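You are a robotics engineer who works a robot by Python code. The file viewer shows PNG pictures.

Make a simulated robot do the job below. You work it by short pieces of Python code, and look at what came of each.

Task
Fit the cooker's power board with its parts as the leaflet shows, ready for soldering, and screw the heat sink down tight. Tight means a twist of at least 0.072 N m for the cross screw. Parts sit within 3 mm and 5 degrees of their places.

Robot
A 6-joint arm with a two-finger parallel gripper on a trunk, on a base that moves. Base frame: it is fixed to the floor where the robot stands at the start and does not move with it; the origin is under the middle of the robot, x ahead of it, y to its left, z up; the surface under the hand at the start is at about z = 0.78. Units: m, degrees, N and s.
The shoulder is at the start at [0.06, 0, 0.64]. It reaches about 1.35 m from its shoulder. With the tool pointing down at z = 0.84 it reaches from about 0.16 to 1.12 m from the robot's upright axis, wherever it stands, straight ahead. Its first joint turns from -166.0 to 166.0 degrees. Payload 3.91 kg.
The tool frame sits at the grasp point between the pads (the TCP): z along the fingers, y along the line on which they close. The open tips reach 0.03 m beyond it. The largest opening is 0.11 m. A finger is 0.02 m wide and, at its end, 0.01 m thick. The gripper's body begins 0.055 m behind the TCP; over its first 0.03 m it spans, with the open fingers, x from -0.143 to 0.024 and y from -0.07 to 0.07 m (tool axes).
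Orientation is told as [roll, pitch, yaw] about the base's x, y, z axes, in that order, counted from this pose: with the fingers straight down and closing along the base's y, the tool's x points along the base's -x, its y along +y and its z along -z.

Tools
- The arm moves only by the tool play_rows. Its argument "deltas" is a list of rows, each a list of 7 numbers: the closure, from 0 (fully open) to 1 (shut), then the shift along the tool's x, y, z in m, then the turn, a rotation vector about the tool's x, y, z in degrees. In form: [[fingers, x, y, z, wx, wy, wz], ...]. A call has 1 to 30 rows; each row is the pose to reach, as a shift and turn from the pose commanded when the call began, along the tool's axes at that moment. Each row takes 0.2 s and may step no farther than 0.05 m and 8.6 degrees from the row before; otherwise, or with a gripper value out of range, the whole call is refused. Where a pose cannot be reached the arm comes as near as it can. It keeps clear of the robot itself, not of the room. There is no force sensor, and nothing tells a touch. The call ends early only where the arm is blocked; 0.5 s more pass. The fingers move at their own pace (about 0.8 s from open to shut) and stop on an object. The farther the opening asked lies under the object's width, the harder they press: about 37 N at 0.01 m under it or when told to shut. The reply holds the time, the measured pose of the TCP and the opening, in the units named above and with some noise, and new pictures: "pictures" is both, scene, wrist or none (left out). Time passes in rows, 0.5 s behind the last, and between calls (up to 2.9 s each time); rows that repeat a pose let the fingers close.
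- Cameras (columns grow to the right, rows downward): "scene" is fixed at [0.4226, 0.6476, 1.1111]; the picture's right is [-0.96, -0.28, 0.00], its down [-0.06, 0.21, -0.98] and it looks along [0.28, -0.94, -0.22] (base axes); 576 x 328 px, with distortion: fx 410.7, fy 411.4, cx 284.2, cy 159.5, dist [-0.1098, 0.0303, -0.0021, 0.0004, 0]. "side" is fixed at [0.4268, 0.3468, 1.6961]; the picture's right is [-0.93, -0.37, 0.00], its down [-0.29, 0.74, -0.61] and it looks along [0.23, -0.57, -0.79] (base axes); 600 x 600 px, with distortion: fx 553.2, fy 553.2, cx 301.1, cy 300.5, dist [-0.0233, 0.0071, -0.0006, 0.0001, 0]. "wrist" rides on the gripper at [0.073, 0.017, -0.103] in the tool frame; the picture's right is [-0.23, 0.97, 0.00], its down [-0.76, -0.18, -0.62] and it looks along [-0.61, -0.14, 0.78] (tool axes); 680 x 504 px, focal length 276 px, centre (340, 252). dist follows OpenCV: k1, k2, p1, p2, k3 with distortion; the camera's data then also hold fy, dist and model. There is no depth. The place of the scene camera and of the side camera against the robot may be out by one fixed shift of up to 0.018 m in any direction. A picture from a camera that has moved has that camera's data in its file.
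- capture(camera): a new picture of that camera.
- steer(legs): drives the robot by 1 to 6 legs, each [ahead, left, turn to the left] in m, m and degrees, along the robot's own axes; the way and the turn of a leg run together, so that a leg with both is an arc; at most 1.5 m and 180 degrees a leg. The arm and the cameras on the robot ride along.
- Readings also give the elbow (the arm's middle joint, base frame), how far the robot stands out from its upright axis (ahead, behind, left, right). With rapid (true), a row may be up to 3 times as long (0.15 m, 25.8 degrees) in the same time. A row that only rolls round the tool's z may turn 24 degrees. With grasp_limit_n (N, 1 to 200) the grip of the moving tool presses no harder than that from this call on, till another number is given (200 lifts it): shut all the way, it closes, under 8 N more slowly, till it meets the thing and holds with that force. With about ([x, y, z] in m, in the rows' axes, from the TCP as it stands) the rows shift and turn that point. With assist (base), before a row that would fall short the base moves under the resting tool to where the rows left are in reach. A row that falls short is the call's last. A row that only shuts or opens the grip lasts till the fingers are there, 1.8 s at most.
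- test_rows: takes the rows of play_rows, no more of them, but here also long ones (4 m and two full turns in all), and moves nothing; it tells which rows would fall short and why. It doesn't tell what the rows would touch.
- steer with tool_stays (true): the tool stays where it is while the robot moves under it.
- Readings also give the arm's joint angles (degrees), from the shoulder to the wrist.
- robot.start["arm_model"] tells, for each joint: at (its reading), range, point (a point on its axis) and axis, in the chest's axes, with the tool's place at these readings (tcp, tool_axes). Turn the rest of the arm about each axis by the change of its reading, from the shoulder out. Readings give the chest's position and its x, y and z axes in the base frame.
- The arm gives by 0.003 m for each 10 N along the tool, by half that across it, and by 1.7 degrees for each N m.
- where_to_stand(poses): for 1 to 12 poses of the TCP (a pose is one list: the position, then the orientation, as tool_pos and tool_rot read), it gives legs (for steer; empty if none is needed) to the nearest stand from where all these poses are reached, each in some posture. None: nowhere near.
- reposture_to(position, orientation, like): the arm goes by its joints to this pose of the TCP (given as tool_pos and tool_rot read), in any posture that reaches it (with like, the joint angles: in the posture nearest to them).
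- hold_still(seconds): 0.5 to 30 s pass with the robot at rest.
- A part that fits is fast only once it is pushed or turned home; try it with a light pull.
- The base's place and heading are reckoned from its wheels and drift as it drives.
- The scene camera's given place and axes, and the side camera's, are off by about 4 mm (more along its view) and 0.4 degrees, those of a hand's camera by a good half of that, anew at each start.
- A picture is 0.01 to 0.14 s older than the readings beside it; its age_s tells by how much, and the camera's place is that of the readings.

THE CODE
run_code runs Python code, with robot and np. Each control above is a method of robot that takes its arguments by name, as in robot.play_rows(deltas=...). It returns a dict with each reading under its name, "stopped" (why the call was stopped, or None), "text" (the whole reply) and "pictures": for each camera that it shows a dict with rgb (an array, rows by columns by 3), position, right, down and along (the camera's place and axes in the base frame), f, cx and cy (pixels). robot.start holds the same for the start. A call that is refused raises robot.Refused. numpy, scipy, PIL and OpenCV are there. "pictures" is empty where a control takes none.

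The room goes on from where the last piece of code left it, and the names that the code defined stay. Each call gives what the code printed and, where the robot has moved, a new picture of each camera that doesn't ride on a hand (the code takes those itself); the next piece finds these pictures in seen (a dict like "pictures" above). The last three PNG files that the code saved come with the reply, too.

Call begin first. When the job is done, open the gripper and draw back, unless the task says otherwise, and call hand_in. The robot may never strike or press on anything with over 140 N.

Request:
begin()

```text
The code runs in /workdir/runs/start0.
t: 0.0
tool_pos: [0.5918, -0.0488, 1.0651]
tool_rot: [0.1, 0.0, 0.0]
width: 0.1101
joint angles: [5.3, -6.1, 0.0, 97.0, 0.0, 89.0, -5.3]
elbow: [0.042, -0.0, 1.2343]
robot x, y, heading: [-0.0005, 0.0006, 0.2]
stands out: [0.736, 0.305, 0.305, 0.305]
chest position: [0.062, -0.001, 0.639]
chest axes: [[1.0, 0.0, -0.0025], [0.0, 1.0, 0.0001], [0.0025, -0.0001, 1.0]]
at 0 s; pictures: scene, side
```

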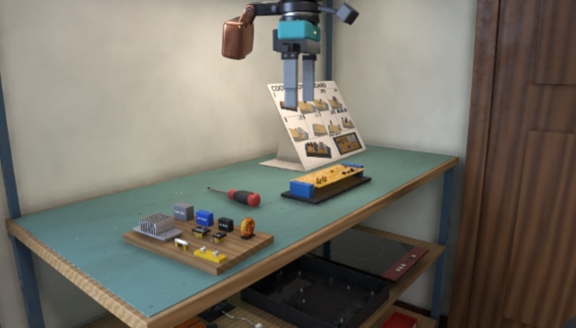

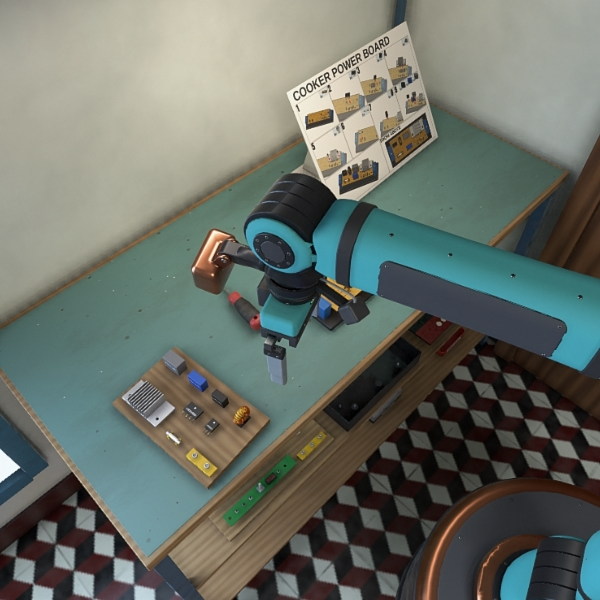

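```python
import numpy as np, cv2, os
from PIL import Image
print({k:(v if k!='pictures' else list(v.keys())) for k,v in robot.start.items()})
r=robot.capture(camera='wrist')
print(r.keys()); p=r['pictures']['wrist']
print({k:v for k,v in p.items() if k!='rgb'})
Image.fromarray(p['rgb']).save('w.png')
print(os.getcwd())
```

```text
{'stopped': None, 'text': 't: 0.0\ntool_pos: [0.5918, -0.0488, 1.0651]\ntool_rot: [0.1, 0.0, 0.0]\nwidth: 0.1101\njoint angles: [5.3, -6.1, 0.0, 97.0, 0.0, 89.0, -5.3]\nelbow: [0.042, -0.0, 1.2343]\nrobot x, y, heading: [-0.0005, 0.0006, 0.2]\nstands out: [0.736, 0.305, 0.305, 0.305]\nchest position: [0.062, -0.001, 0.639]\nchest axes: [[1.0, 0.0, -0.0025], [0.0, 1.0, 0.0001], [0.0025, -0.0001, 1.0]]', 't': 0.0, 'tool_pos': [0.5918, -0.0488, 1.0651], 'tool_rot': [0.1, 0.0, 0.0], 'width': 0.1101, 'joint angles': [5.3, -6.1, 0.0, 97.0, 0.0, 89.0, -5.3], 'elbow': [0.042, -0.0, 1.2343], 'robot x, y, heading': [-0.0005, 0.0006, 0.2], 'stands out': [0.736, 0.305, 0.305, 0.305], 'chest position': [0.062, -0.001, 0.639], 'chest axes': [[1.0, 0.0, -0.0025], [0.0, 1.0, 0.0001], [0.0025, -0.0001, 1.0]], 'pictures': ['scene', 'wrist', 'side'], 'arm_model': {'at': [5.3, -6.09, 0.0, 97.01, -0.01, 88.97, -5.27], 'range': [[-164.0, 164.0], [-84.0, 118.0], [0.0, 0.0], [2.0, 147.0], [-164.0, 164.0], [-115.0, 115.0], [-172.0, 172.0]], 'point': [[-0.0012, 0.0001, -0.1493], [-0.0016, 0.0001, 0.0007], [-0.0208, 0.0019, 0.1775], [-0.0199, 0.0017, 0.595], [0.155, -0.0145, 0.6388], [0.5255, -0.0489, 0.6338], [0.5258, -0.0489, 0.5638]], 'axis': [[0.0025, -0.0001, -1.0], [0.0924, 0.9957, 0.0001], [0.0, 0.0, 0.0], [0.0924, 0.9957, 0.0001], [0.9956, -0.0924, -0.0136], [0.0924, 0.9957, 0.0], [0.0043, -0.0004, -1.0]], 'slides': [False, False, False, False, False, False, False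], 'tcp': [0.5264, -0.049, 0.4288], 'tool_axes': [[-1.0, 0.0006, -0.0043], [0.0006, 1.0, -0.0004], [0.0043, -0.0004, -1.0]]}}
dict_keys(['stopped', 'text', 'taken', 'pictures'])
{'position': array([ 0.5184, -0.0315,  1.1675]), 'right': array([ 0.2277,  0.9737, -0.0015]), 'down': array([ 0.7619, -0.1773,  0.6229]), 'along': array([ 0.6063, -0.143 , -0.7823]), 'f': 276.1, 'cx': 340.0, 'cy': 252.0, 'age_s': 0.043}
/workdir/runs/start0
at 0 s; pictures: w.png
```

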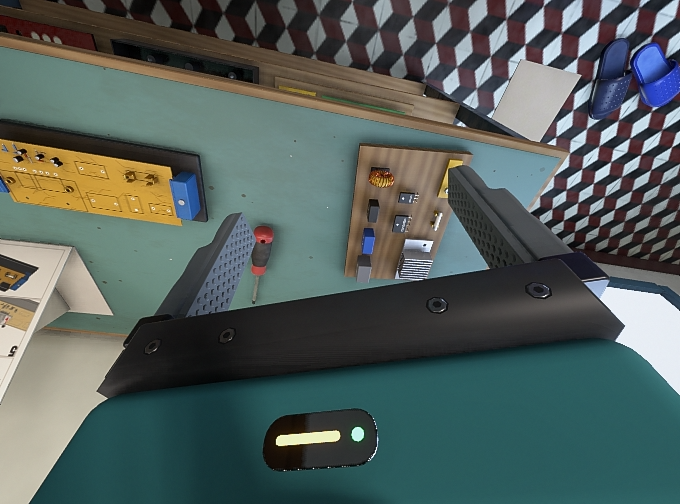

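```python
from scipy.spatial.transform import Rotation as Rot
R0=np.diag([-1.,1,-1])
def rpy2R(rpy): return Rot.from_euler('xyz',rpy,degrees=True).as_matrix()@R0
def R2rpy(R): return Rot.from_matrix(R@R0).as_euler('xyz',degrees=True)
def camK(c):
    return np.array([[c['f'],0,c['cx']],[0,c.get('fy',c['f']),c['cy']],[0,0,1.]]), np.array(c.get('dist',[0,0,0,0,0]),float)
def camR(c): return np.array([c['right'],c['down'],c['along']],float)
def ray(c,u,v):
    K,d=camK(c)
    n=cv2.undistortPoints(np.array([[[u,v]]],float),K,d)[0,0]
    r=camR(c).T@np.array([n[0],n[1],1.]); return r/np.linalg.norm(r)
def bp(c,u,v,z):
    r=ray(c,u,v); o=np.array(c['position'],float); return o+r*(z-o[2])/r[2]
def proj(c,P):
    K,d=camK(c); P=np.atleast_2d(np.array(P,float))
    Q=(P-np.array(c['position']))@camR(c).T
    return cv2.projectPoints(Q,np.zeros(3),np.zeros(3),K,d)[0][:,0]
def tri(obs):
    A=np.zeros((3,3));b=np.zeros(3)
    for c,u,v in obs:
        r=ray(c,u,v);M=np.eye(3)-np.outer(r,r);A+=M;b+=M@np.array(c['position'])
    P=np.linalg.solve(A,b)
    return P,[np.round(proj(c,P)[0]-[u,v],1) for c,u,v in obs]
def crop(img,x0,y0,x1,y1,s,name,rot=0,grid=True):
    if isinstance(img,dict): img=img['rgb']
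    a=cv2.resize(img[y0:y1,x0:x1],None,fx=s,fy=s,interpolation=cv2.INTER_CUBIC)
    if grid and rot==0:
        st=10 if s>=5 else (20 if s>=2.5 else 50)
        for x in range((x0//st+1)*st,x1,st):
            X=int((x-x0+.5)*s);cv2.line(a,(X,0),(X,6),(255,255,0),1);cv2.putText(a,str(x),(X-12,17),0,.35,(255,255,0),1)
        for y in range((y0//st+1)*st,y1,st):
            Y=int((y-y0+.5)*s);cv2.line(a,(0,Y),(6,Y),(255,255,0),1);cv2.putText(a,str(y),(8,Y+4),0,.35,(255,255,0),1)
    if rot: a=np.rot90(a,rot)
    if name: Image.fromarray(np.ascontiguousarray(a)).save(name)
    return a
S0=robot.start['pictures']
for k in S0: print(k,{a:b for a,b in S0[k].items() if a!='rgb'})
crop(S0['side'],270,10,450,210,5,'a.png')
crop(S0['scene'],110,70,390,290,4,'b.png')
crop(S0['side'],100,330,290,500,5,'c.png')
sd,sc,w0=S0['side'],S0['scene'],p
print(tri([(sd,287,92),(sc,267,83)]),tri([(sd,405,22),(sc,335,81)]),tri([(sd,438,137),(sc,366,149)]))
print(tri([(sd,270,420),(sc,273,237),(w0,360,144)]))
```

```text
scene {'position': array([0.4226, 0.6476, 1.1111]), 'right': array([-0.9591, -0.2831,  0.    ]), 'down': array([-0.0613,  0.2077, -0.9763]), 'along': array([ 0.2764, -0.9363, -0.2166]), 'f': 410.7, 'cx': 284.2, 'cy': 159.5, 'fy': 411.4, 'dist': array([-0.1098,  0.0303, -0.0021,  0.0004,  0.    ]), 'model': 'radial', 'age_s': 0.03}
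wrist {'position': array([ 0.5184, -0.0315,  1.1675]), 'right': array([ 0.2277,  0.9737, -0.0015]), 'down': array([ 0.7619, -0.1773,  0.6229]), 'along': array([ 0.6063, -0.143 , -0.7823]), 'f': 276.1, 'cx': 340.0, 'cy': 252.0, 'age_s': 0.043}
side {'position': array([0.4268, 0.3468, 1.6961]), 'right': array([-0.9292, -0.3695,  0.    ]), 'down': array([-0.2924,  0.7352, -0.6115]), 'along': array([ 0.226 , -0.5682, -0.7912]), 'f': 553.2, 'cx': 301.1, 'cy': 300.5, 'fy': 553.2, 'dist': array([-0.0233,  0.0071, -0.0006,  0.0001,  0.    ]), 'model': 'radial', 'age_s': 0.05}
(array([ 0.8387885 , -0.59378862,  1.06578738]), [array([-3.2, -0.5]), array([2. , 0.3])]) (array([ 0.69101082, -0.97970775,  1.06337358]), [array([-1.5, -0.3]), array([0.9, 0.1])]) (array([ 0.55250967, -0.93062535,  0.80808622]), [array([-2.4, -0.5]), array([1.6, 0.1])])
(array([ 0.63775276, -0.03034821,  0.80318641]), [array([-1.2, -1.4]), array([3.5, 1.3]), array([2.3, 2.7])])
at 0 s; pictures: a.png, b.png, c.png
```

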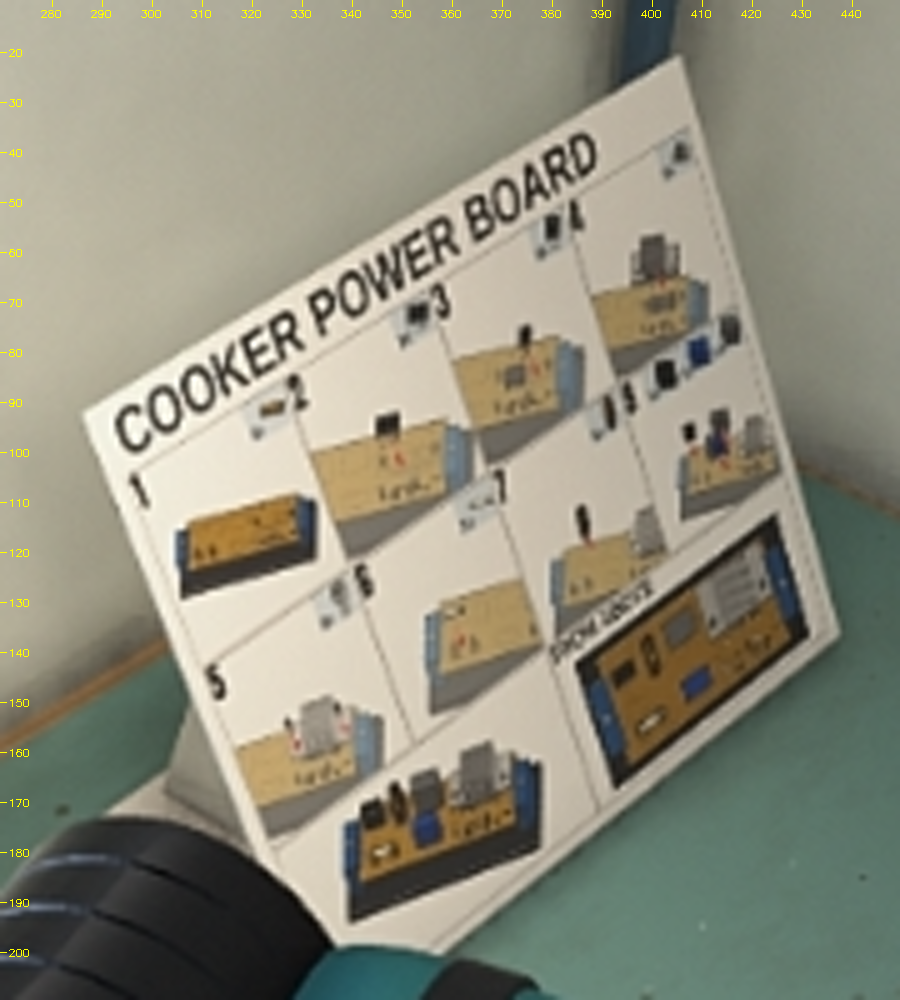

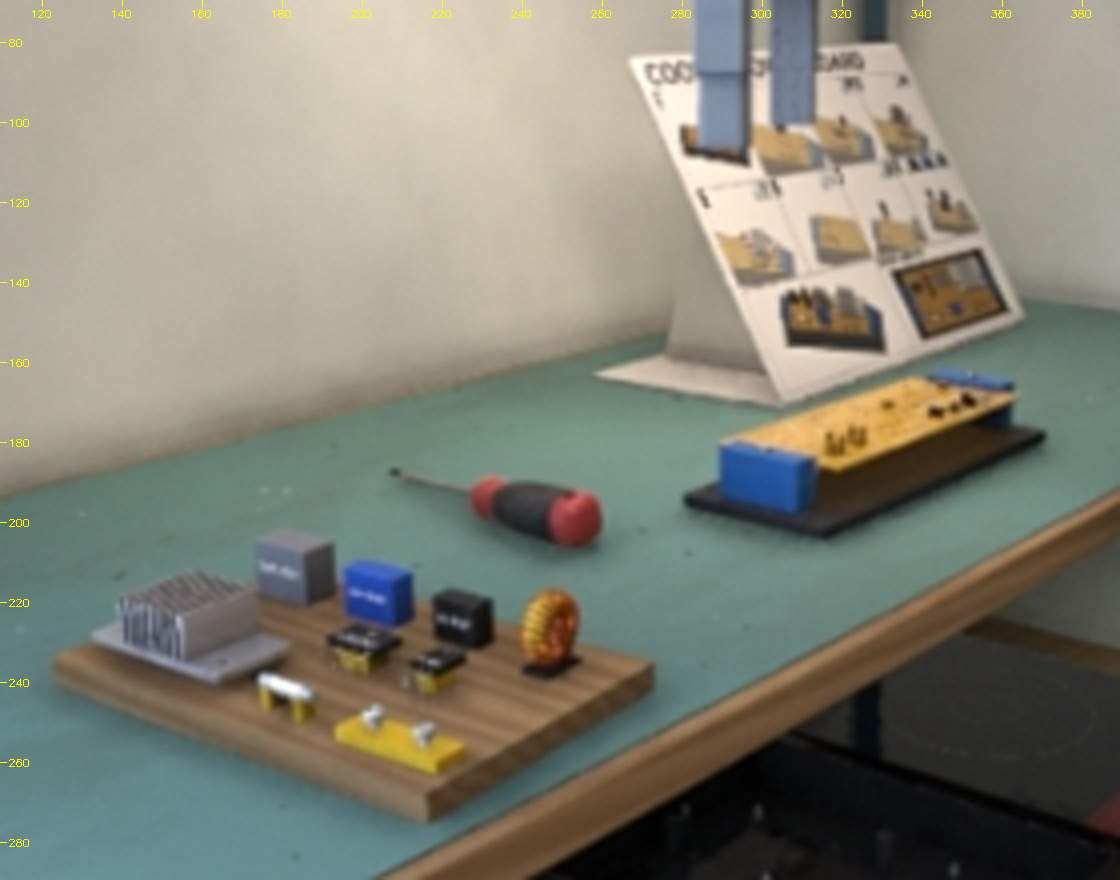

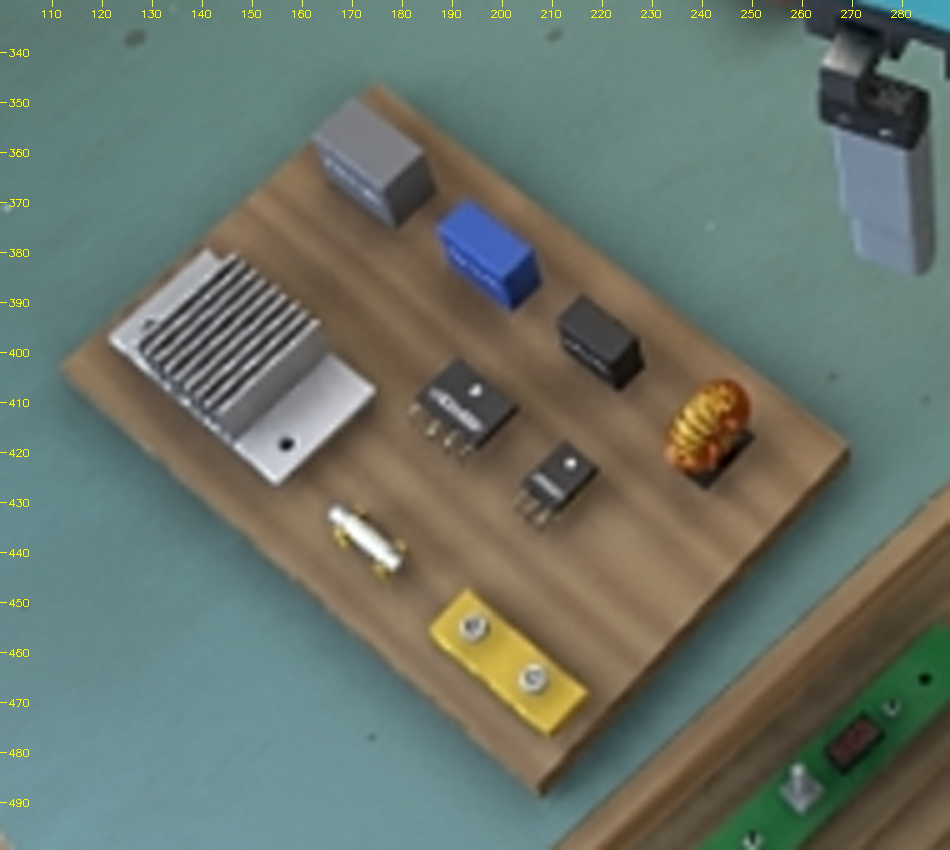

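```python
from scipy.spatial.transform import Slerp
class St: pass
st=St(); st.p=np.array(robot.start['tool_pos'],float); st.R=rpy2R(robot.start['tool_rot']); st.g=0.0; st.last=robot.start
def mkrows(p,R,g,step,astep):
    dp=st.R.T@(np.array(p)-st.p); rv=Rot.from_matrix(st.R.T@R).as_rotvec(degrees=True)
    n=int(max(1,np.ceil(np.linalg.norm(dp)/step),np.ceil(np.linalg.norm(rv)/astep)))
    return dp,rv,n
def play(rows,**kw):
    kw.setdefault('pictures','none')
    r=robot.play_rows(deltas=[[float(x) for x in row] for row in rows],**kw)
    st.last=r
    last=np.array(rows[-1],float)
    if r['stopped']:
        print('STOPPED:',r['stopped']); print(r['text'])
        st.p=np.array(r['tool_pos'],float); st.R=rpy2R(r['tool_rot']); st.g=last[0]
        raise RuntimeError('stopped')
    st.p=st.p+st.R@last[1:4]; st.R=st.R@Rot.from_rotvec(last[4:7],degrees=True).as_matrix(); st.g=last[0]
    return r
def move(p=None,rpy=None,g=None,step=0.035,astep=7,hold=0,R=None,v=True,**kw):
    p=st.p.copy() if p is None else np.array(p,float)
    if R is None: R=st.R.copy() if rpy is None else rpy2R(rpy)
    g=st.g if g is None else g
    while True:
        dp,rv,n=mkrows(p,R,g,step,astep)
        m=min(n,30-hold)
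        rows=[[g,*(dp*i/n),*(rv*i/n)] for i in range(1,m+1)]
        if m==n: rows+= [rows[-1]]*hold
        r=play(rows,**kw)
        if m==n: break
    if v: rep()
    return r
def rep():
    r=st.last
    e=np.array(r['tool_pos'])-st.p; er=Rot.from_matrix(rpy2R(r['tool_rot'])@st.R.T).as_rotvec(degrees=True)
    print('t',r['t'],'pos',r['tool_pos'],'rot',r['tool_rot'],'w',r['width'],'err mm',np.round(e*1e3,1),'deg',np.round(er,2),'j',r['joint angles'])
def cap(name=None,cam='wrist'):
    c=robot.capture(camera=cam)['pictures'][cam]
    if name: Image.fromarray(c['rgb']).save(name)
    return c
np.set_printoptions(precision=4,suppress=True)
for i in range(4):
    r=robot.hold_still(seconds=0.5); print(r['tool_pos'],r['tool_rot'],r['width'],r['robot x, y, heading'])
LC=np.array([0.695,-0.762,0.937]); LN=np.array([-0.81,0.31,0.5]); LN/=np.linalg.norm(LN)
LH=np.array([-0.358,-0.934,0]); LU=np.cross(LN,LH); print(LU)
move([0.52,-0.45,1.12],[0,-30,-21])
move(LC+LN*0.2,[0,-60,-21],hold=2)
L0=cap(); crop(L0,0,0,680,400,2,'a.png',rot=2)
```

```text
[0.5918, -0.0493, 1.065] [0.1, 0.1, 0.0] 0.1101 [-0.0005, 0.0006, 0.2]
[0.5919, -0.0492, 1.065] [0.1, 0.1, 0.0] 0.1101 [-0.0005, 0.0006, 0.2]
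[0.5919, -0.0492, 1.065] [0.1, 0.1, 0.0] 0.1101 [-0.0005, 0.0006, 0.2]
[0.5919, -0.0492, 1.065] [0.1, 0.1, 0.0] 0.1101 [-0.0005, 0.0006, 0.2]
[ 0.4665 -0.1788  0.8666]
t 5.7 pos [0.5196, -0.4512, 1.1202] rot [0.0, -30.1, -21.0] w 0.1101 err mm [-0.4 -1.2  0.2] deg [-0.04 -0.09 -0.  ] j [48.8, -4.2, 0.0, 92.2, 14.9, 65.4, -30.7]
t 7.9 pos [0.532, -0.7005, 1.039] rot [0.1, -59.8, -21.2] w 0.1101 err mm [-1.2 -0.4  2.1] deg [ 0.12  0.17 -0.11] j [64.3, 10.9, 0.0, 91.0, 59.0, 43.7, -75.3]
at 8 s; pictures: scene, side, a.png
```

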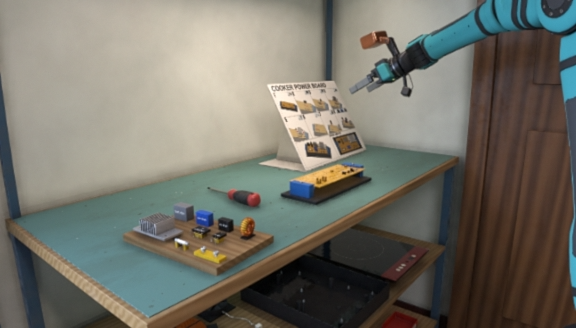

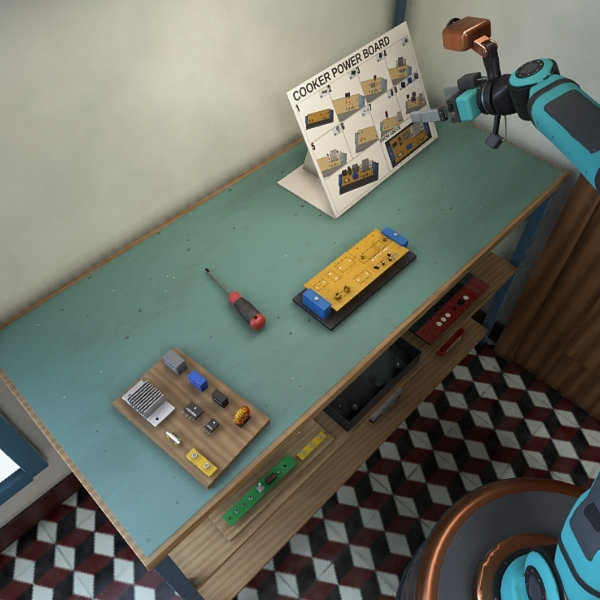

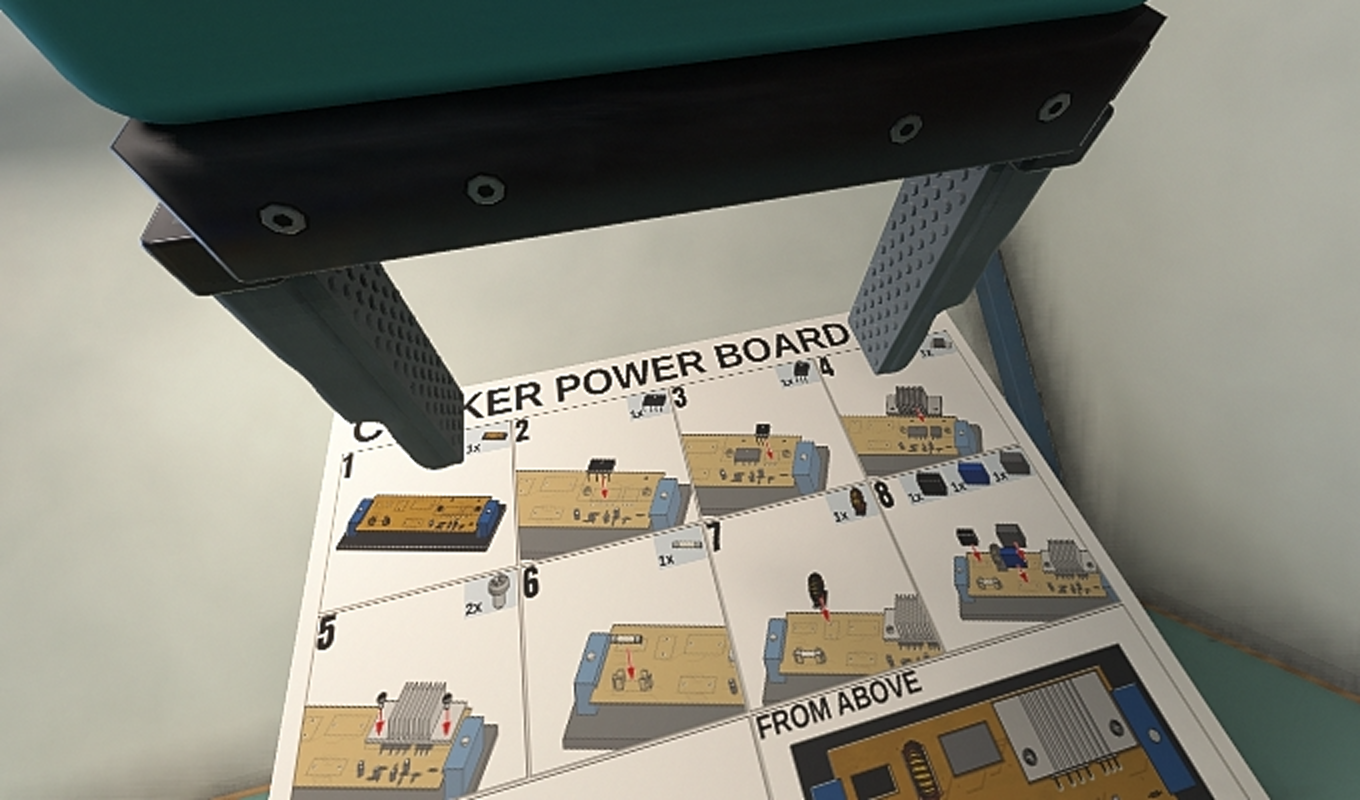

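```python
def rect(c,O,ex,ey,w,h,res,name=None):
    # O centre; ex right, ey up; w,h in m; res m/px
    nx,ny=int(w/res),int(h/res)
    X,Y=np.meshgrid((np.arange(nx)-nx/2+.5)*res,-(np.arange(ny)-ny/2+.5)*res)
    P=np.array(O)+X[...,None]*np.array(ex)+Y[...,None]*np.array(ey)
    if 'dist' in c: uv=proj(c,P.reshape(-1,3)).reshape(ny,nx,2)
    else:
        Q=(P-np.array(c['position']))@camR(c).T
        uv=np.stack([c['f']*Q[...,0]/Q[...,2]+c['cx'],c['f']*Q[...,1]/Q[...,2]+c['cy']],-1)
    a=cv2.remap(c['rgb'],uv[...,0].astype(np.float32),uv[...,1].astype(np.float32),cv2.INTER_CUBIC)
    if name: Image.fromarray(a).save(name)
    return a
Ls=[]
for i,(h,u) in enumerate([(-0.085,0.09),(0.085,0.09)]):
    move(LC+LN*0.075+LH*h+LU*u,[0,-60,-21],hold=2)
    c=cap(); Ls.append(c)
    rect(c,LC+LH*h+LU*(u-0.04),LH,LU,0.27,0.17,0.0002,f'l{i}.png')
```

```text
t 9.7 pos [0.7058, -0.6742, 1.0558] rot [0.0, -59.8, -21.2] w 0.1101 err mm [-0.9  1.3  3.4] deg [ 0.07  0.19 -0.2 ] j [51.8, 17.6, 0.0, 80.3, 48.4, 36.1, -58.7]
t 11.3 pos [0.6403, -0.8353, 1.0551] rot [0.1, -59.8, -21.2] w 0.1101 err mm [-5.6 -1.   2.7] deg [ 0.12  0.17 -0.11] j [61.7, 28.3, 0.0, 64.3, 50.3, 47.1, -62.5]
at 11 s; pictures: scene, side, l0.png, l1.png
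```

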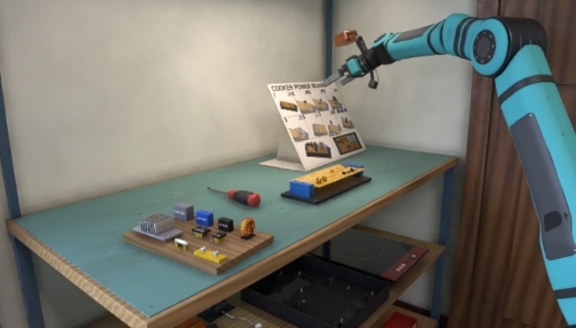

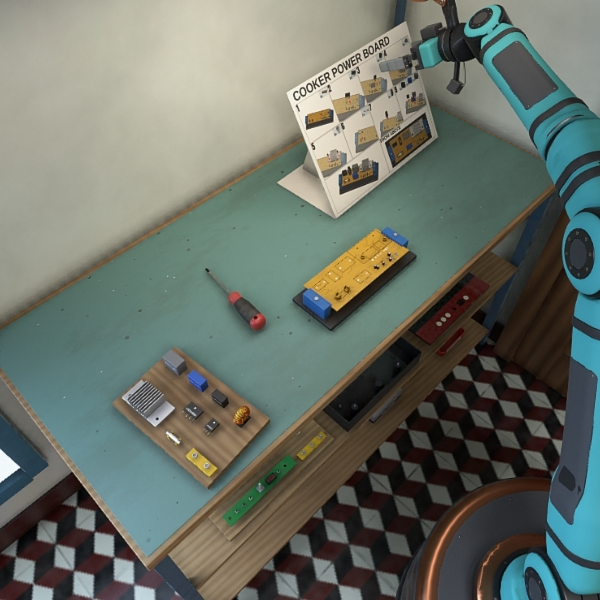

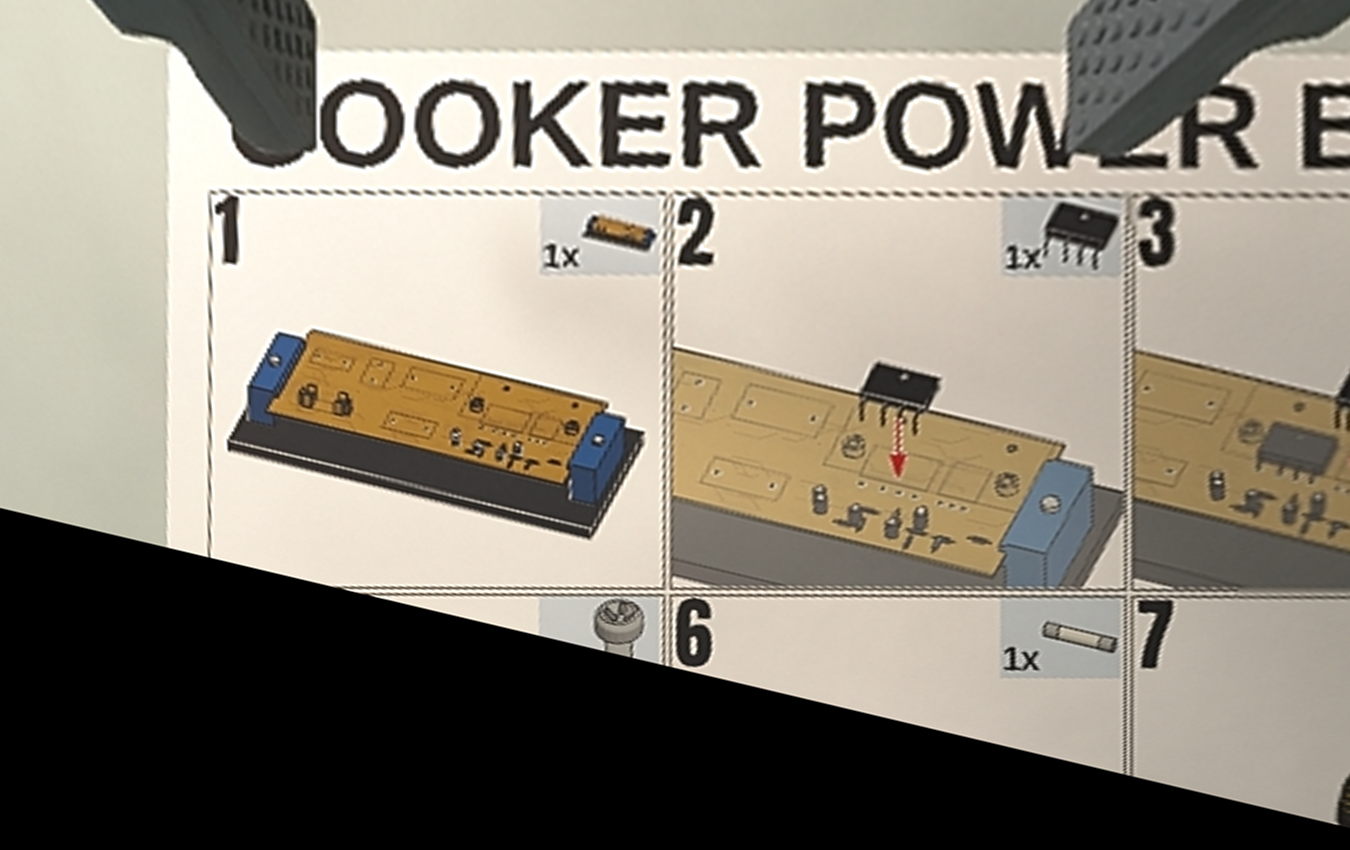

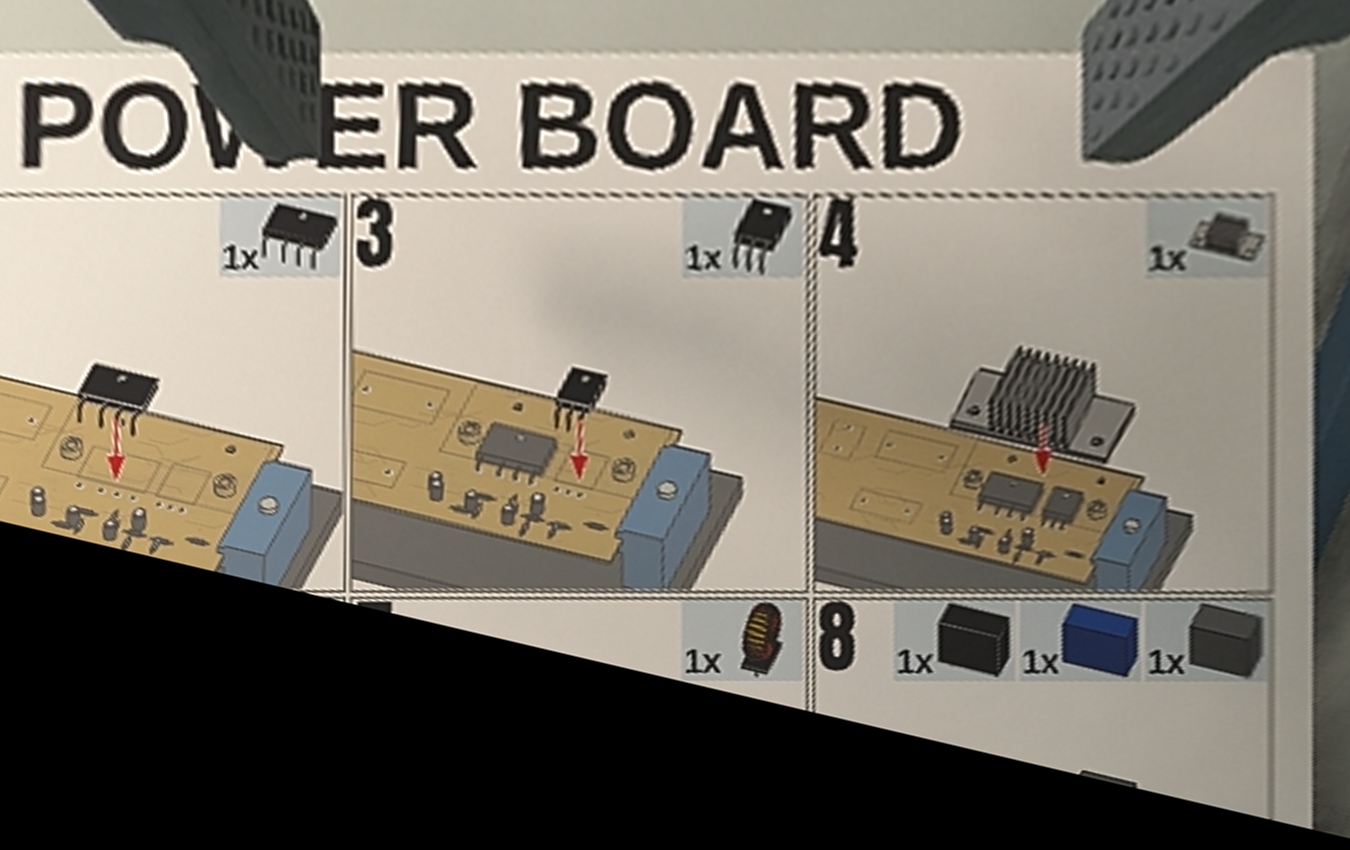

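```python
r=robot.hold_still(seconds=1); st.last=r; rep()
for i,(h,u) in enumerate([(0.095,0.01),(-0.085,0.01)]):
    move(LC+LN*0.075+LH*h+LU*u,[0,-60,-21],hold=2)
    c=cap(); Ls.append(c)
    rect(c,LC+LH*h+LU*(u-0.02),LH,LU,0.24,0.13,0.00017,f'l{i}.png')
```

```text
t 12.3 pos [0.6412, -0.8353, 1.0542] rot [0.1, -60.1, -21.3] w 0.1101 err mm [-4.7 -1.   1.8] deg [ 0.01 -0.11 -0.21] j [61.8, 28.3, 0.0, 64.3, 50.3, 47.0, -62.5]
t 14.0 pos [0.6027, -0.8285, 0.9844] rot [0.1, -60.1, -21.3] w 0.1101 err mm [-2.3  0.8  1.3] deg [ 0.01 -0.11 -0.21] j [63.8, 26.1, 0.0, 75.1, 58.1, 43.7, -73.9]
t 16.0 pos [0.6684, -0.6617, 0.9843] rot [0.0, -60.1, -21.3] w 0.1101 err mm [-1.  -0.5  1.2] deg [-0.04 -0.09 -0.3 ] j [53.6, 15.3, 0.0, 91.0, 59.6, 32.5, -72.7]
at 16 s; pictures: scene, side, l0.png, l1.png
```

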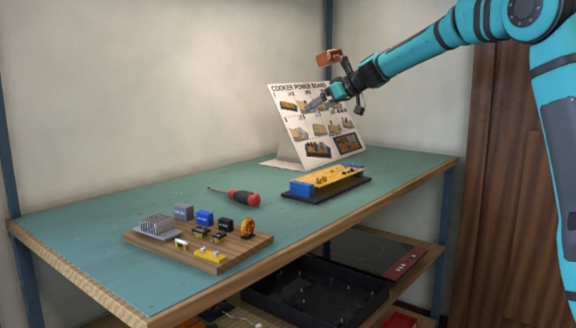

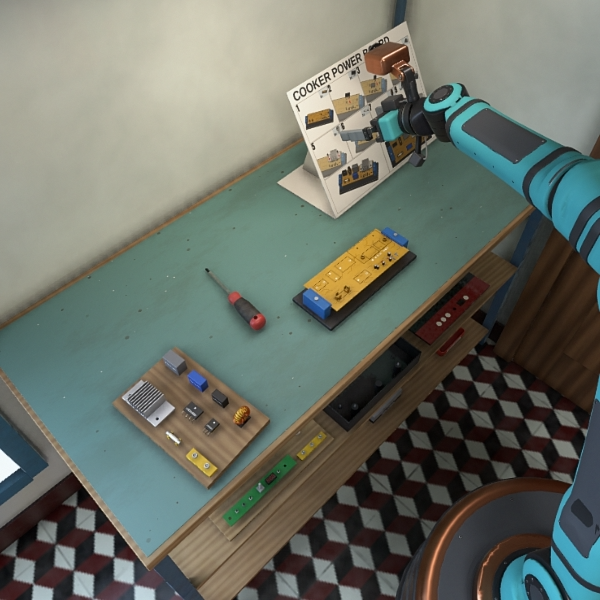

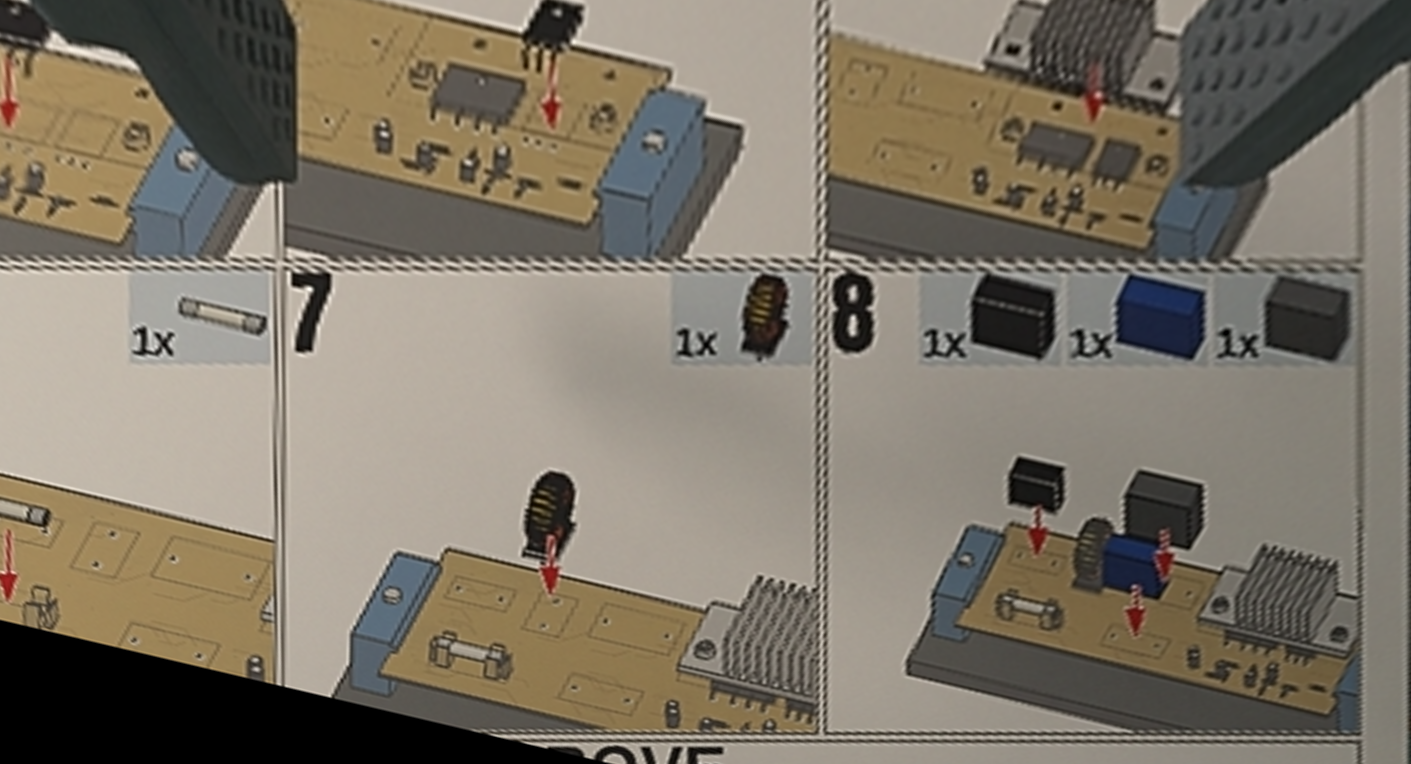

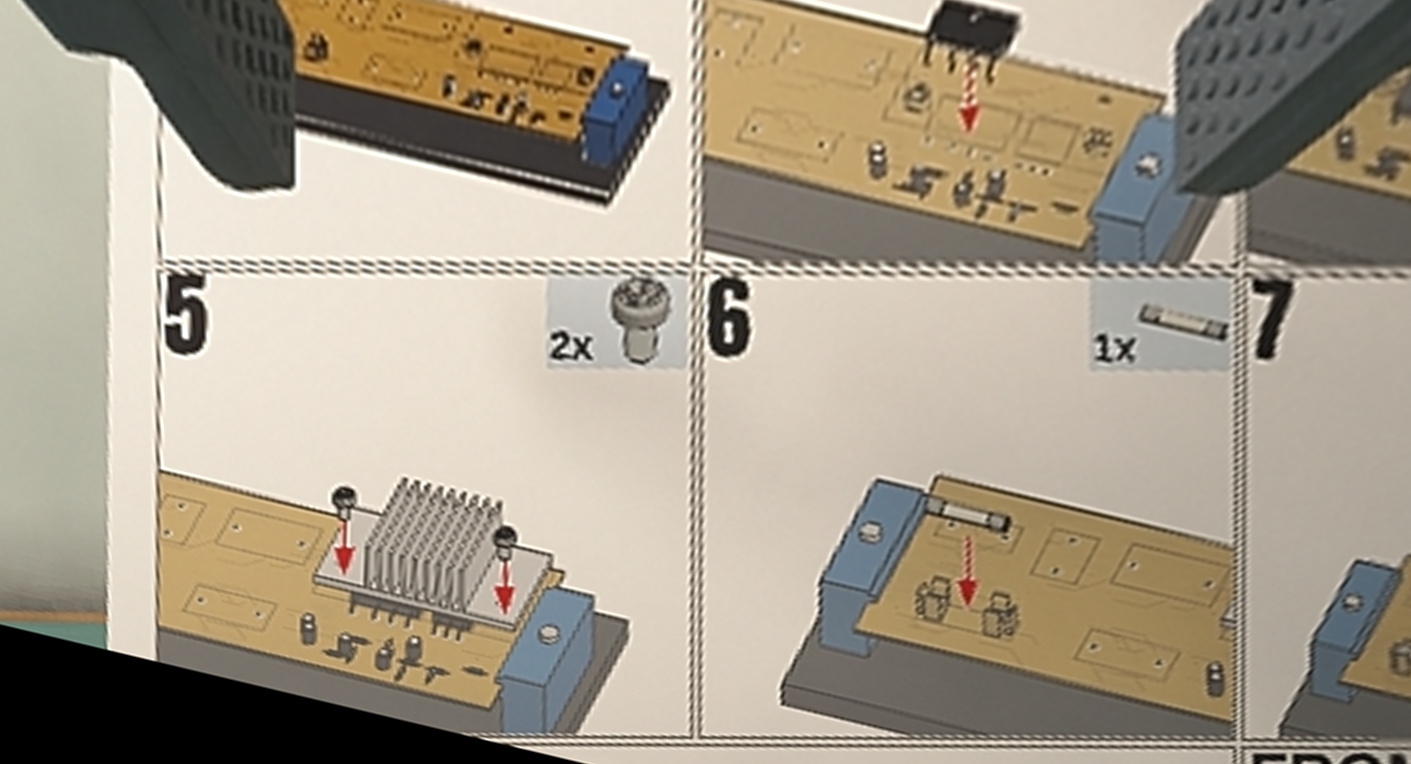

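```python
for i,(h,u) in enumerate([(-0.085,-0.06),(0.095,-0.06)]):
    move(LC+LN*0.085+LH*h+LU*u,[0,-55,-21],hold=2)
    c=cap(); Ls.append(c)
    rect(c,LC+LH*h+LU*(u-0.035),LH,LU,0.22,0.13,0.00016,f'l{i}.png')
```

```text
t 17.1 pos [0.629, -0.6463, 0.9294] rot [-0.4, -55.1, -20.4] w 0.1101 err mm [ 0.3 -0.7  1.9] deg [-0.25 -0.01  0.27] j [55.0, 13.6, 0.0, 97.7, 58.5, 32.7, -75.3]
t 18.8 pos [0.5618, -0.8137, 0.9315] rot [0.0, -54.9, -20.9] w 0.1101 err mm [-2.4 -0.   4. ] deg [0.04 0.09 0.1 ] j [65.4, 24.2, 0.0, 81.9, 56.0, 43.7, -76.3]
at 19 s; pictures: scene, side, l0.png, l1.png
```

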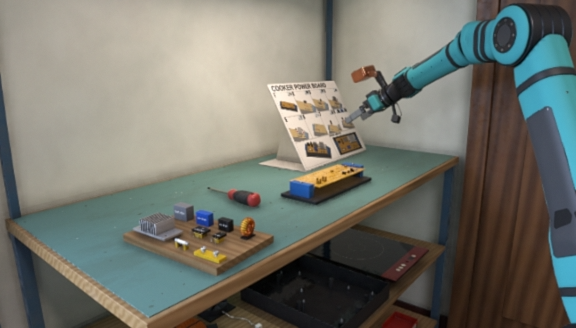

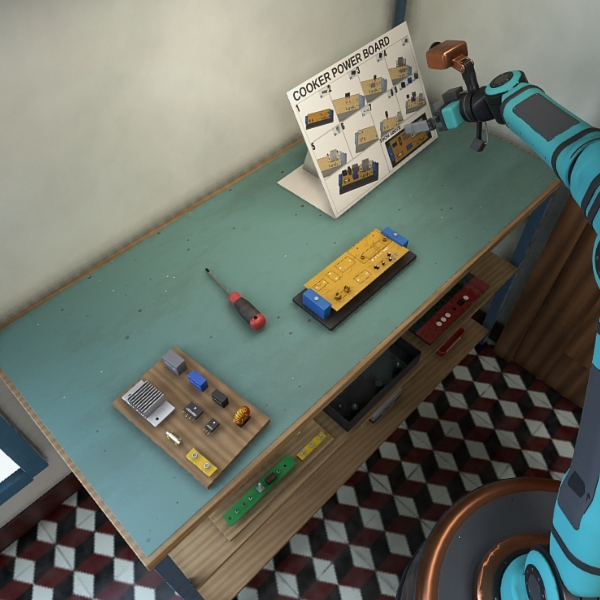

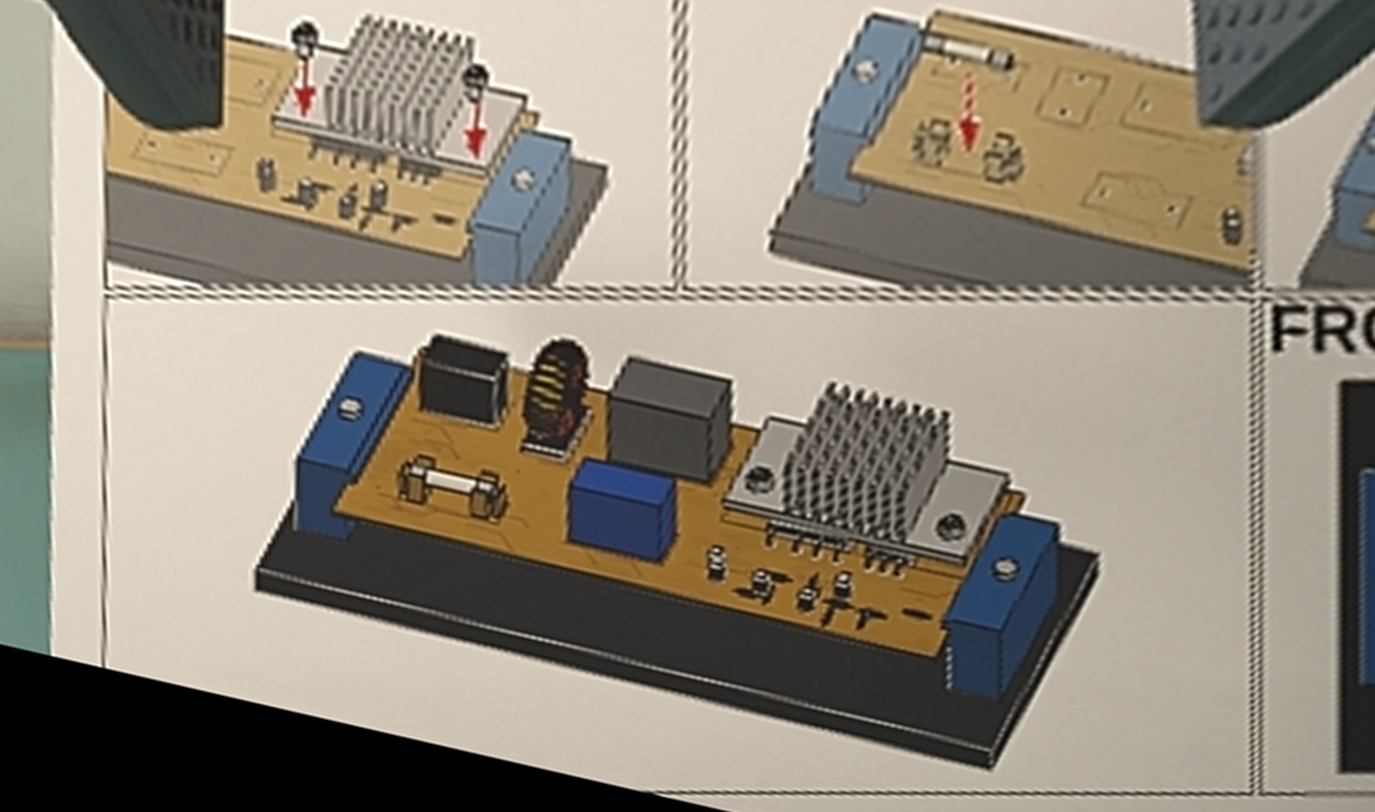

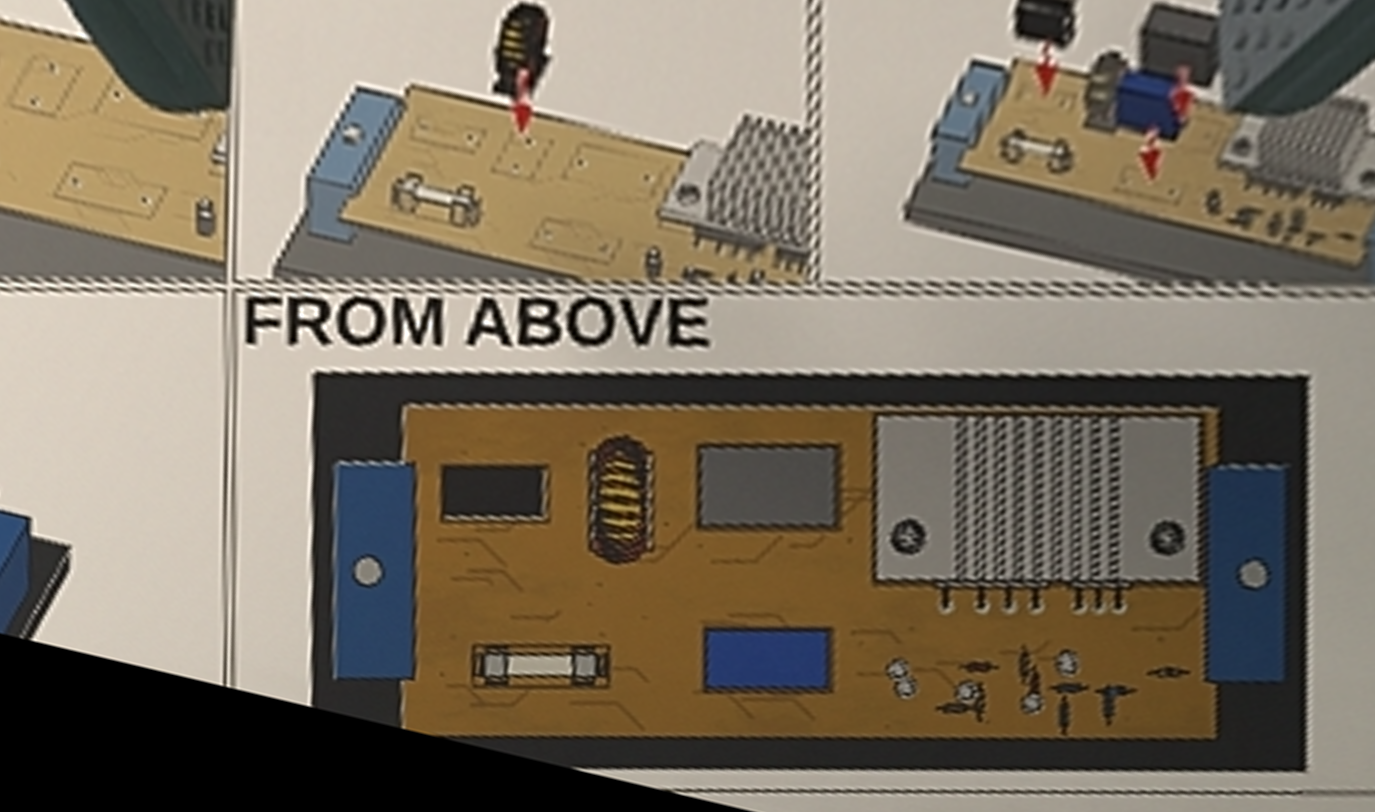

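```python
sd=seen['side']; sc=seen['scene']
print(tri([(sd,317,297),(sc,300,181.5)]),tri([(sd,395,236),(sc,352,164)]))
move(st.p+LN*0.1+[0,0,0.05])
move([0.55,-0.45,1.05],[0,0,-20],hold=2)
c=cap('a.png')
```

```text
(array([ 0.6511, -0.2841,  0.8434]), [array([-3.3, -0.6]), array([2.6, 0.3])]) (array([ 0.5535, -0.5001,  0.845 ]), [array([-2.7, -0.6]), array([2.1, 0.2])])
t 20.1 pos [0.4829, -0.7861, 1.0308] rot [-0.1, -54.9, -21.1] w 0.1101 err mm [-0.4 -3.4  3.4] deg [-0.02  0.11 -0.18] j [69.9, 17.2, 0.0, 81.8, 52.0, 51.3, -72.0]
t 23.0 pos [0.5505, -0.4502, 1.0517] rot [-0.1, 0.0, -20.1] w 0.1101 err mm [ 0.5 -0.2  1.7] deg [-0.09  0.03 -0.1 ] j [42.7, 6.6, 0.0, 84.4, -0.1, 88.8, -22.5]
at 23 s; pictures: scene, side, a.png
```

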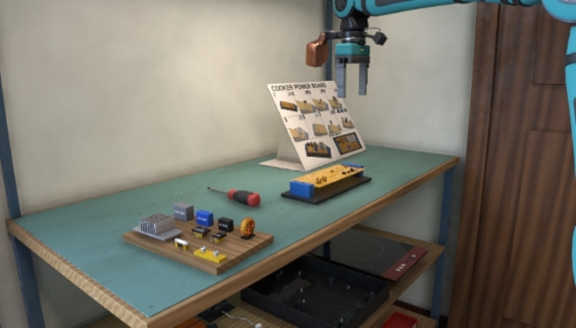

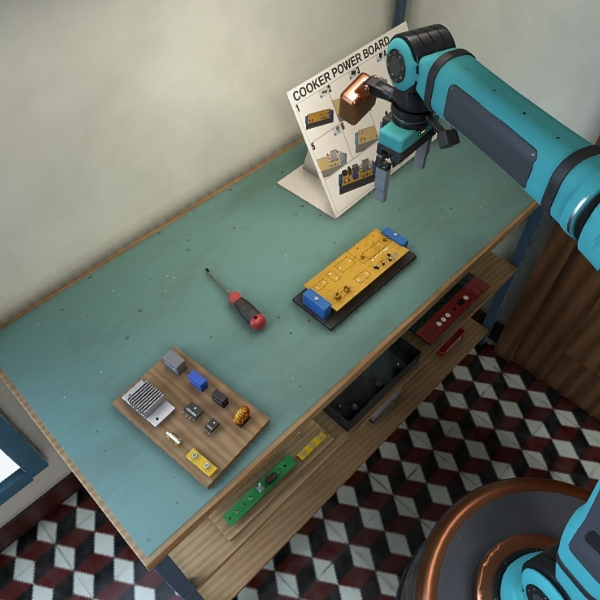

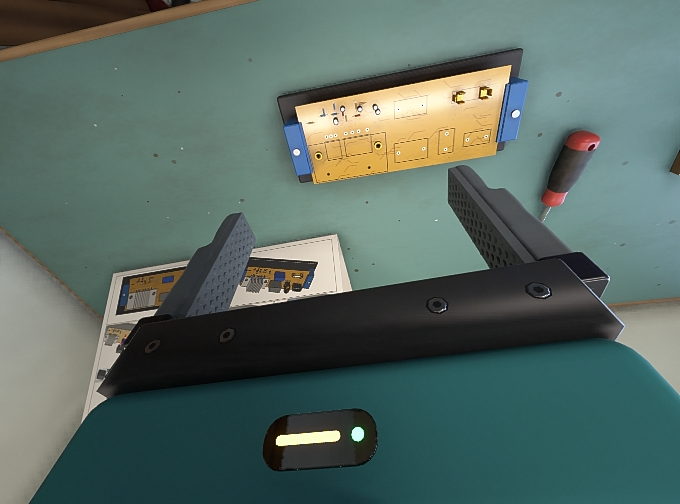

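```python
BC=np.array([0.602,-0.392,0.838]); BY=-24.3
def axes(yaw):
    a=np.radians(yaw); return np.array([np.sin(a),-np.cos(a),0]),np.array([np.cos(a),np.sin(a),0])  # right, away
BX_,BY_=axes(BY)
def cap(name=None,cam='wrist'):
    r=robot.hold_still(seconds=0.5); st.last=r
    c=robot.capture(camera=cam)['pictures'][cam]
    c['tp']=np.array(r['tool_pos']); c['tr']=np.array(r['tool_rot']); c['w']=r['width']; c['j']=r['joint angles']
    if name: Image.fromarray(c['rgb']).save(name)
    return c
BV=[]
for (a,b,z,yaw) in [(0,0,0.97,BY),(0.05,0.01,0.90,BY),(-0.05,0.01,0.90,BY)]:
    move(np.r_[(BC+a*BX_+b*BY_)[:2],z],[0,0,yaw],hold=1); c=cap(); BV.append(c); rep()
for i,c in enumerate(BV): rect(c,BC,BX_,BY_,0.28,0.13,0.0002,f'l{i}.png')
```

```text
t 24.5 pos [0.6002, -0.3939, 0.9715] rot [0.0, 0.0, -24.3] w 0.1101 err mm [-1.8 -1.9  1.5] deg [0. 0. 0.] j [36.1, 6.9, 0.0, 92.4, 0.2, 80.5, -12.0]
t 25.0 pos [0.6002, -0.3938, 0.9717] rot [0.1, 0.0, -24.3] w 0.1101 err mm [-1.8 -1.8  1.7] deg [ 0.09 -0.04  0.  ] j [36.1, 6.9, 0.0, 92.3, 0.2, 80.6, -12.0]
t 26.1 pos [0.5895, -0.4406, 0.9023] rot [0.1, 0.0, -24.3] w 0.1101 err mm [-1.   1.1  2.3] deg [ 0.09 -0.04  0.  ] j [39.9, 9.7, 0.0, 96.2, 0.3, 73.9, -15.7]
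t 26.6 pos [0.5897, -0.4416, 0.9018] rot [0.1, 0.0, -24.3] w 0.1101 err mm [-0.8  0.1  1.8] deg [ 0.09 -0.04  0.  ] j [39.9, 9.8, 0.0, 96.2, 0.2, 73.8, -15.7]
t 27.7 pos [0.6308, -0.3519, 0.9016] rot [-0.3, 0.0, -24.2] w 0.1101 err mm [-0.9 -1.4  1.6] deg [-0.27  0.12  0.1 ] j [31.6, 8.0, 0.0, 98.5, -0.2, 73.3, -7.4]
t 28.2 pos [0.631, -0.3517, 0.9016] rot [0.0, -0.1, -24.2] w 0.1101 err mm [-0.7 -1.2  1.6] deg [-0.04 -0.09  0.1 ] j [31.7, 8.0, 0.0, 98.5, 0.0, 73.3, -7.5]
at 28 s; pictures: scene, side, l0.png, l1.png, l2.png
```

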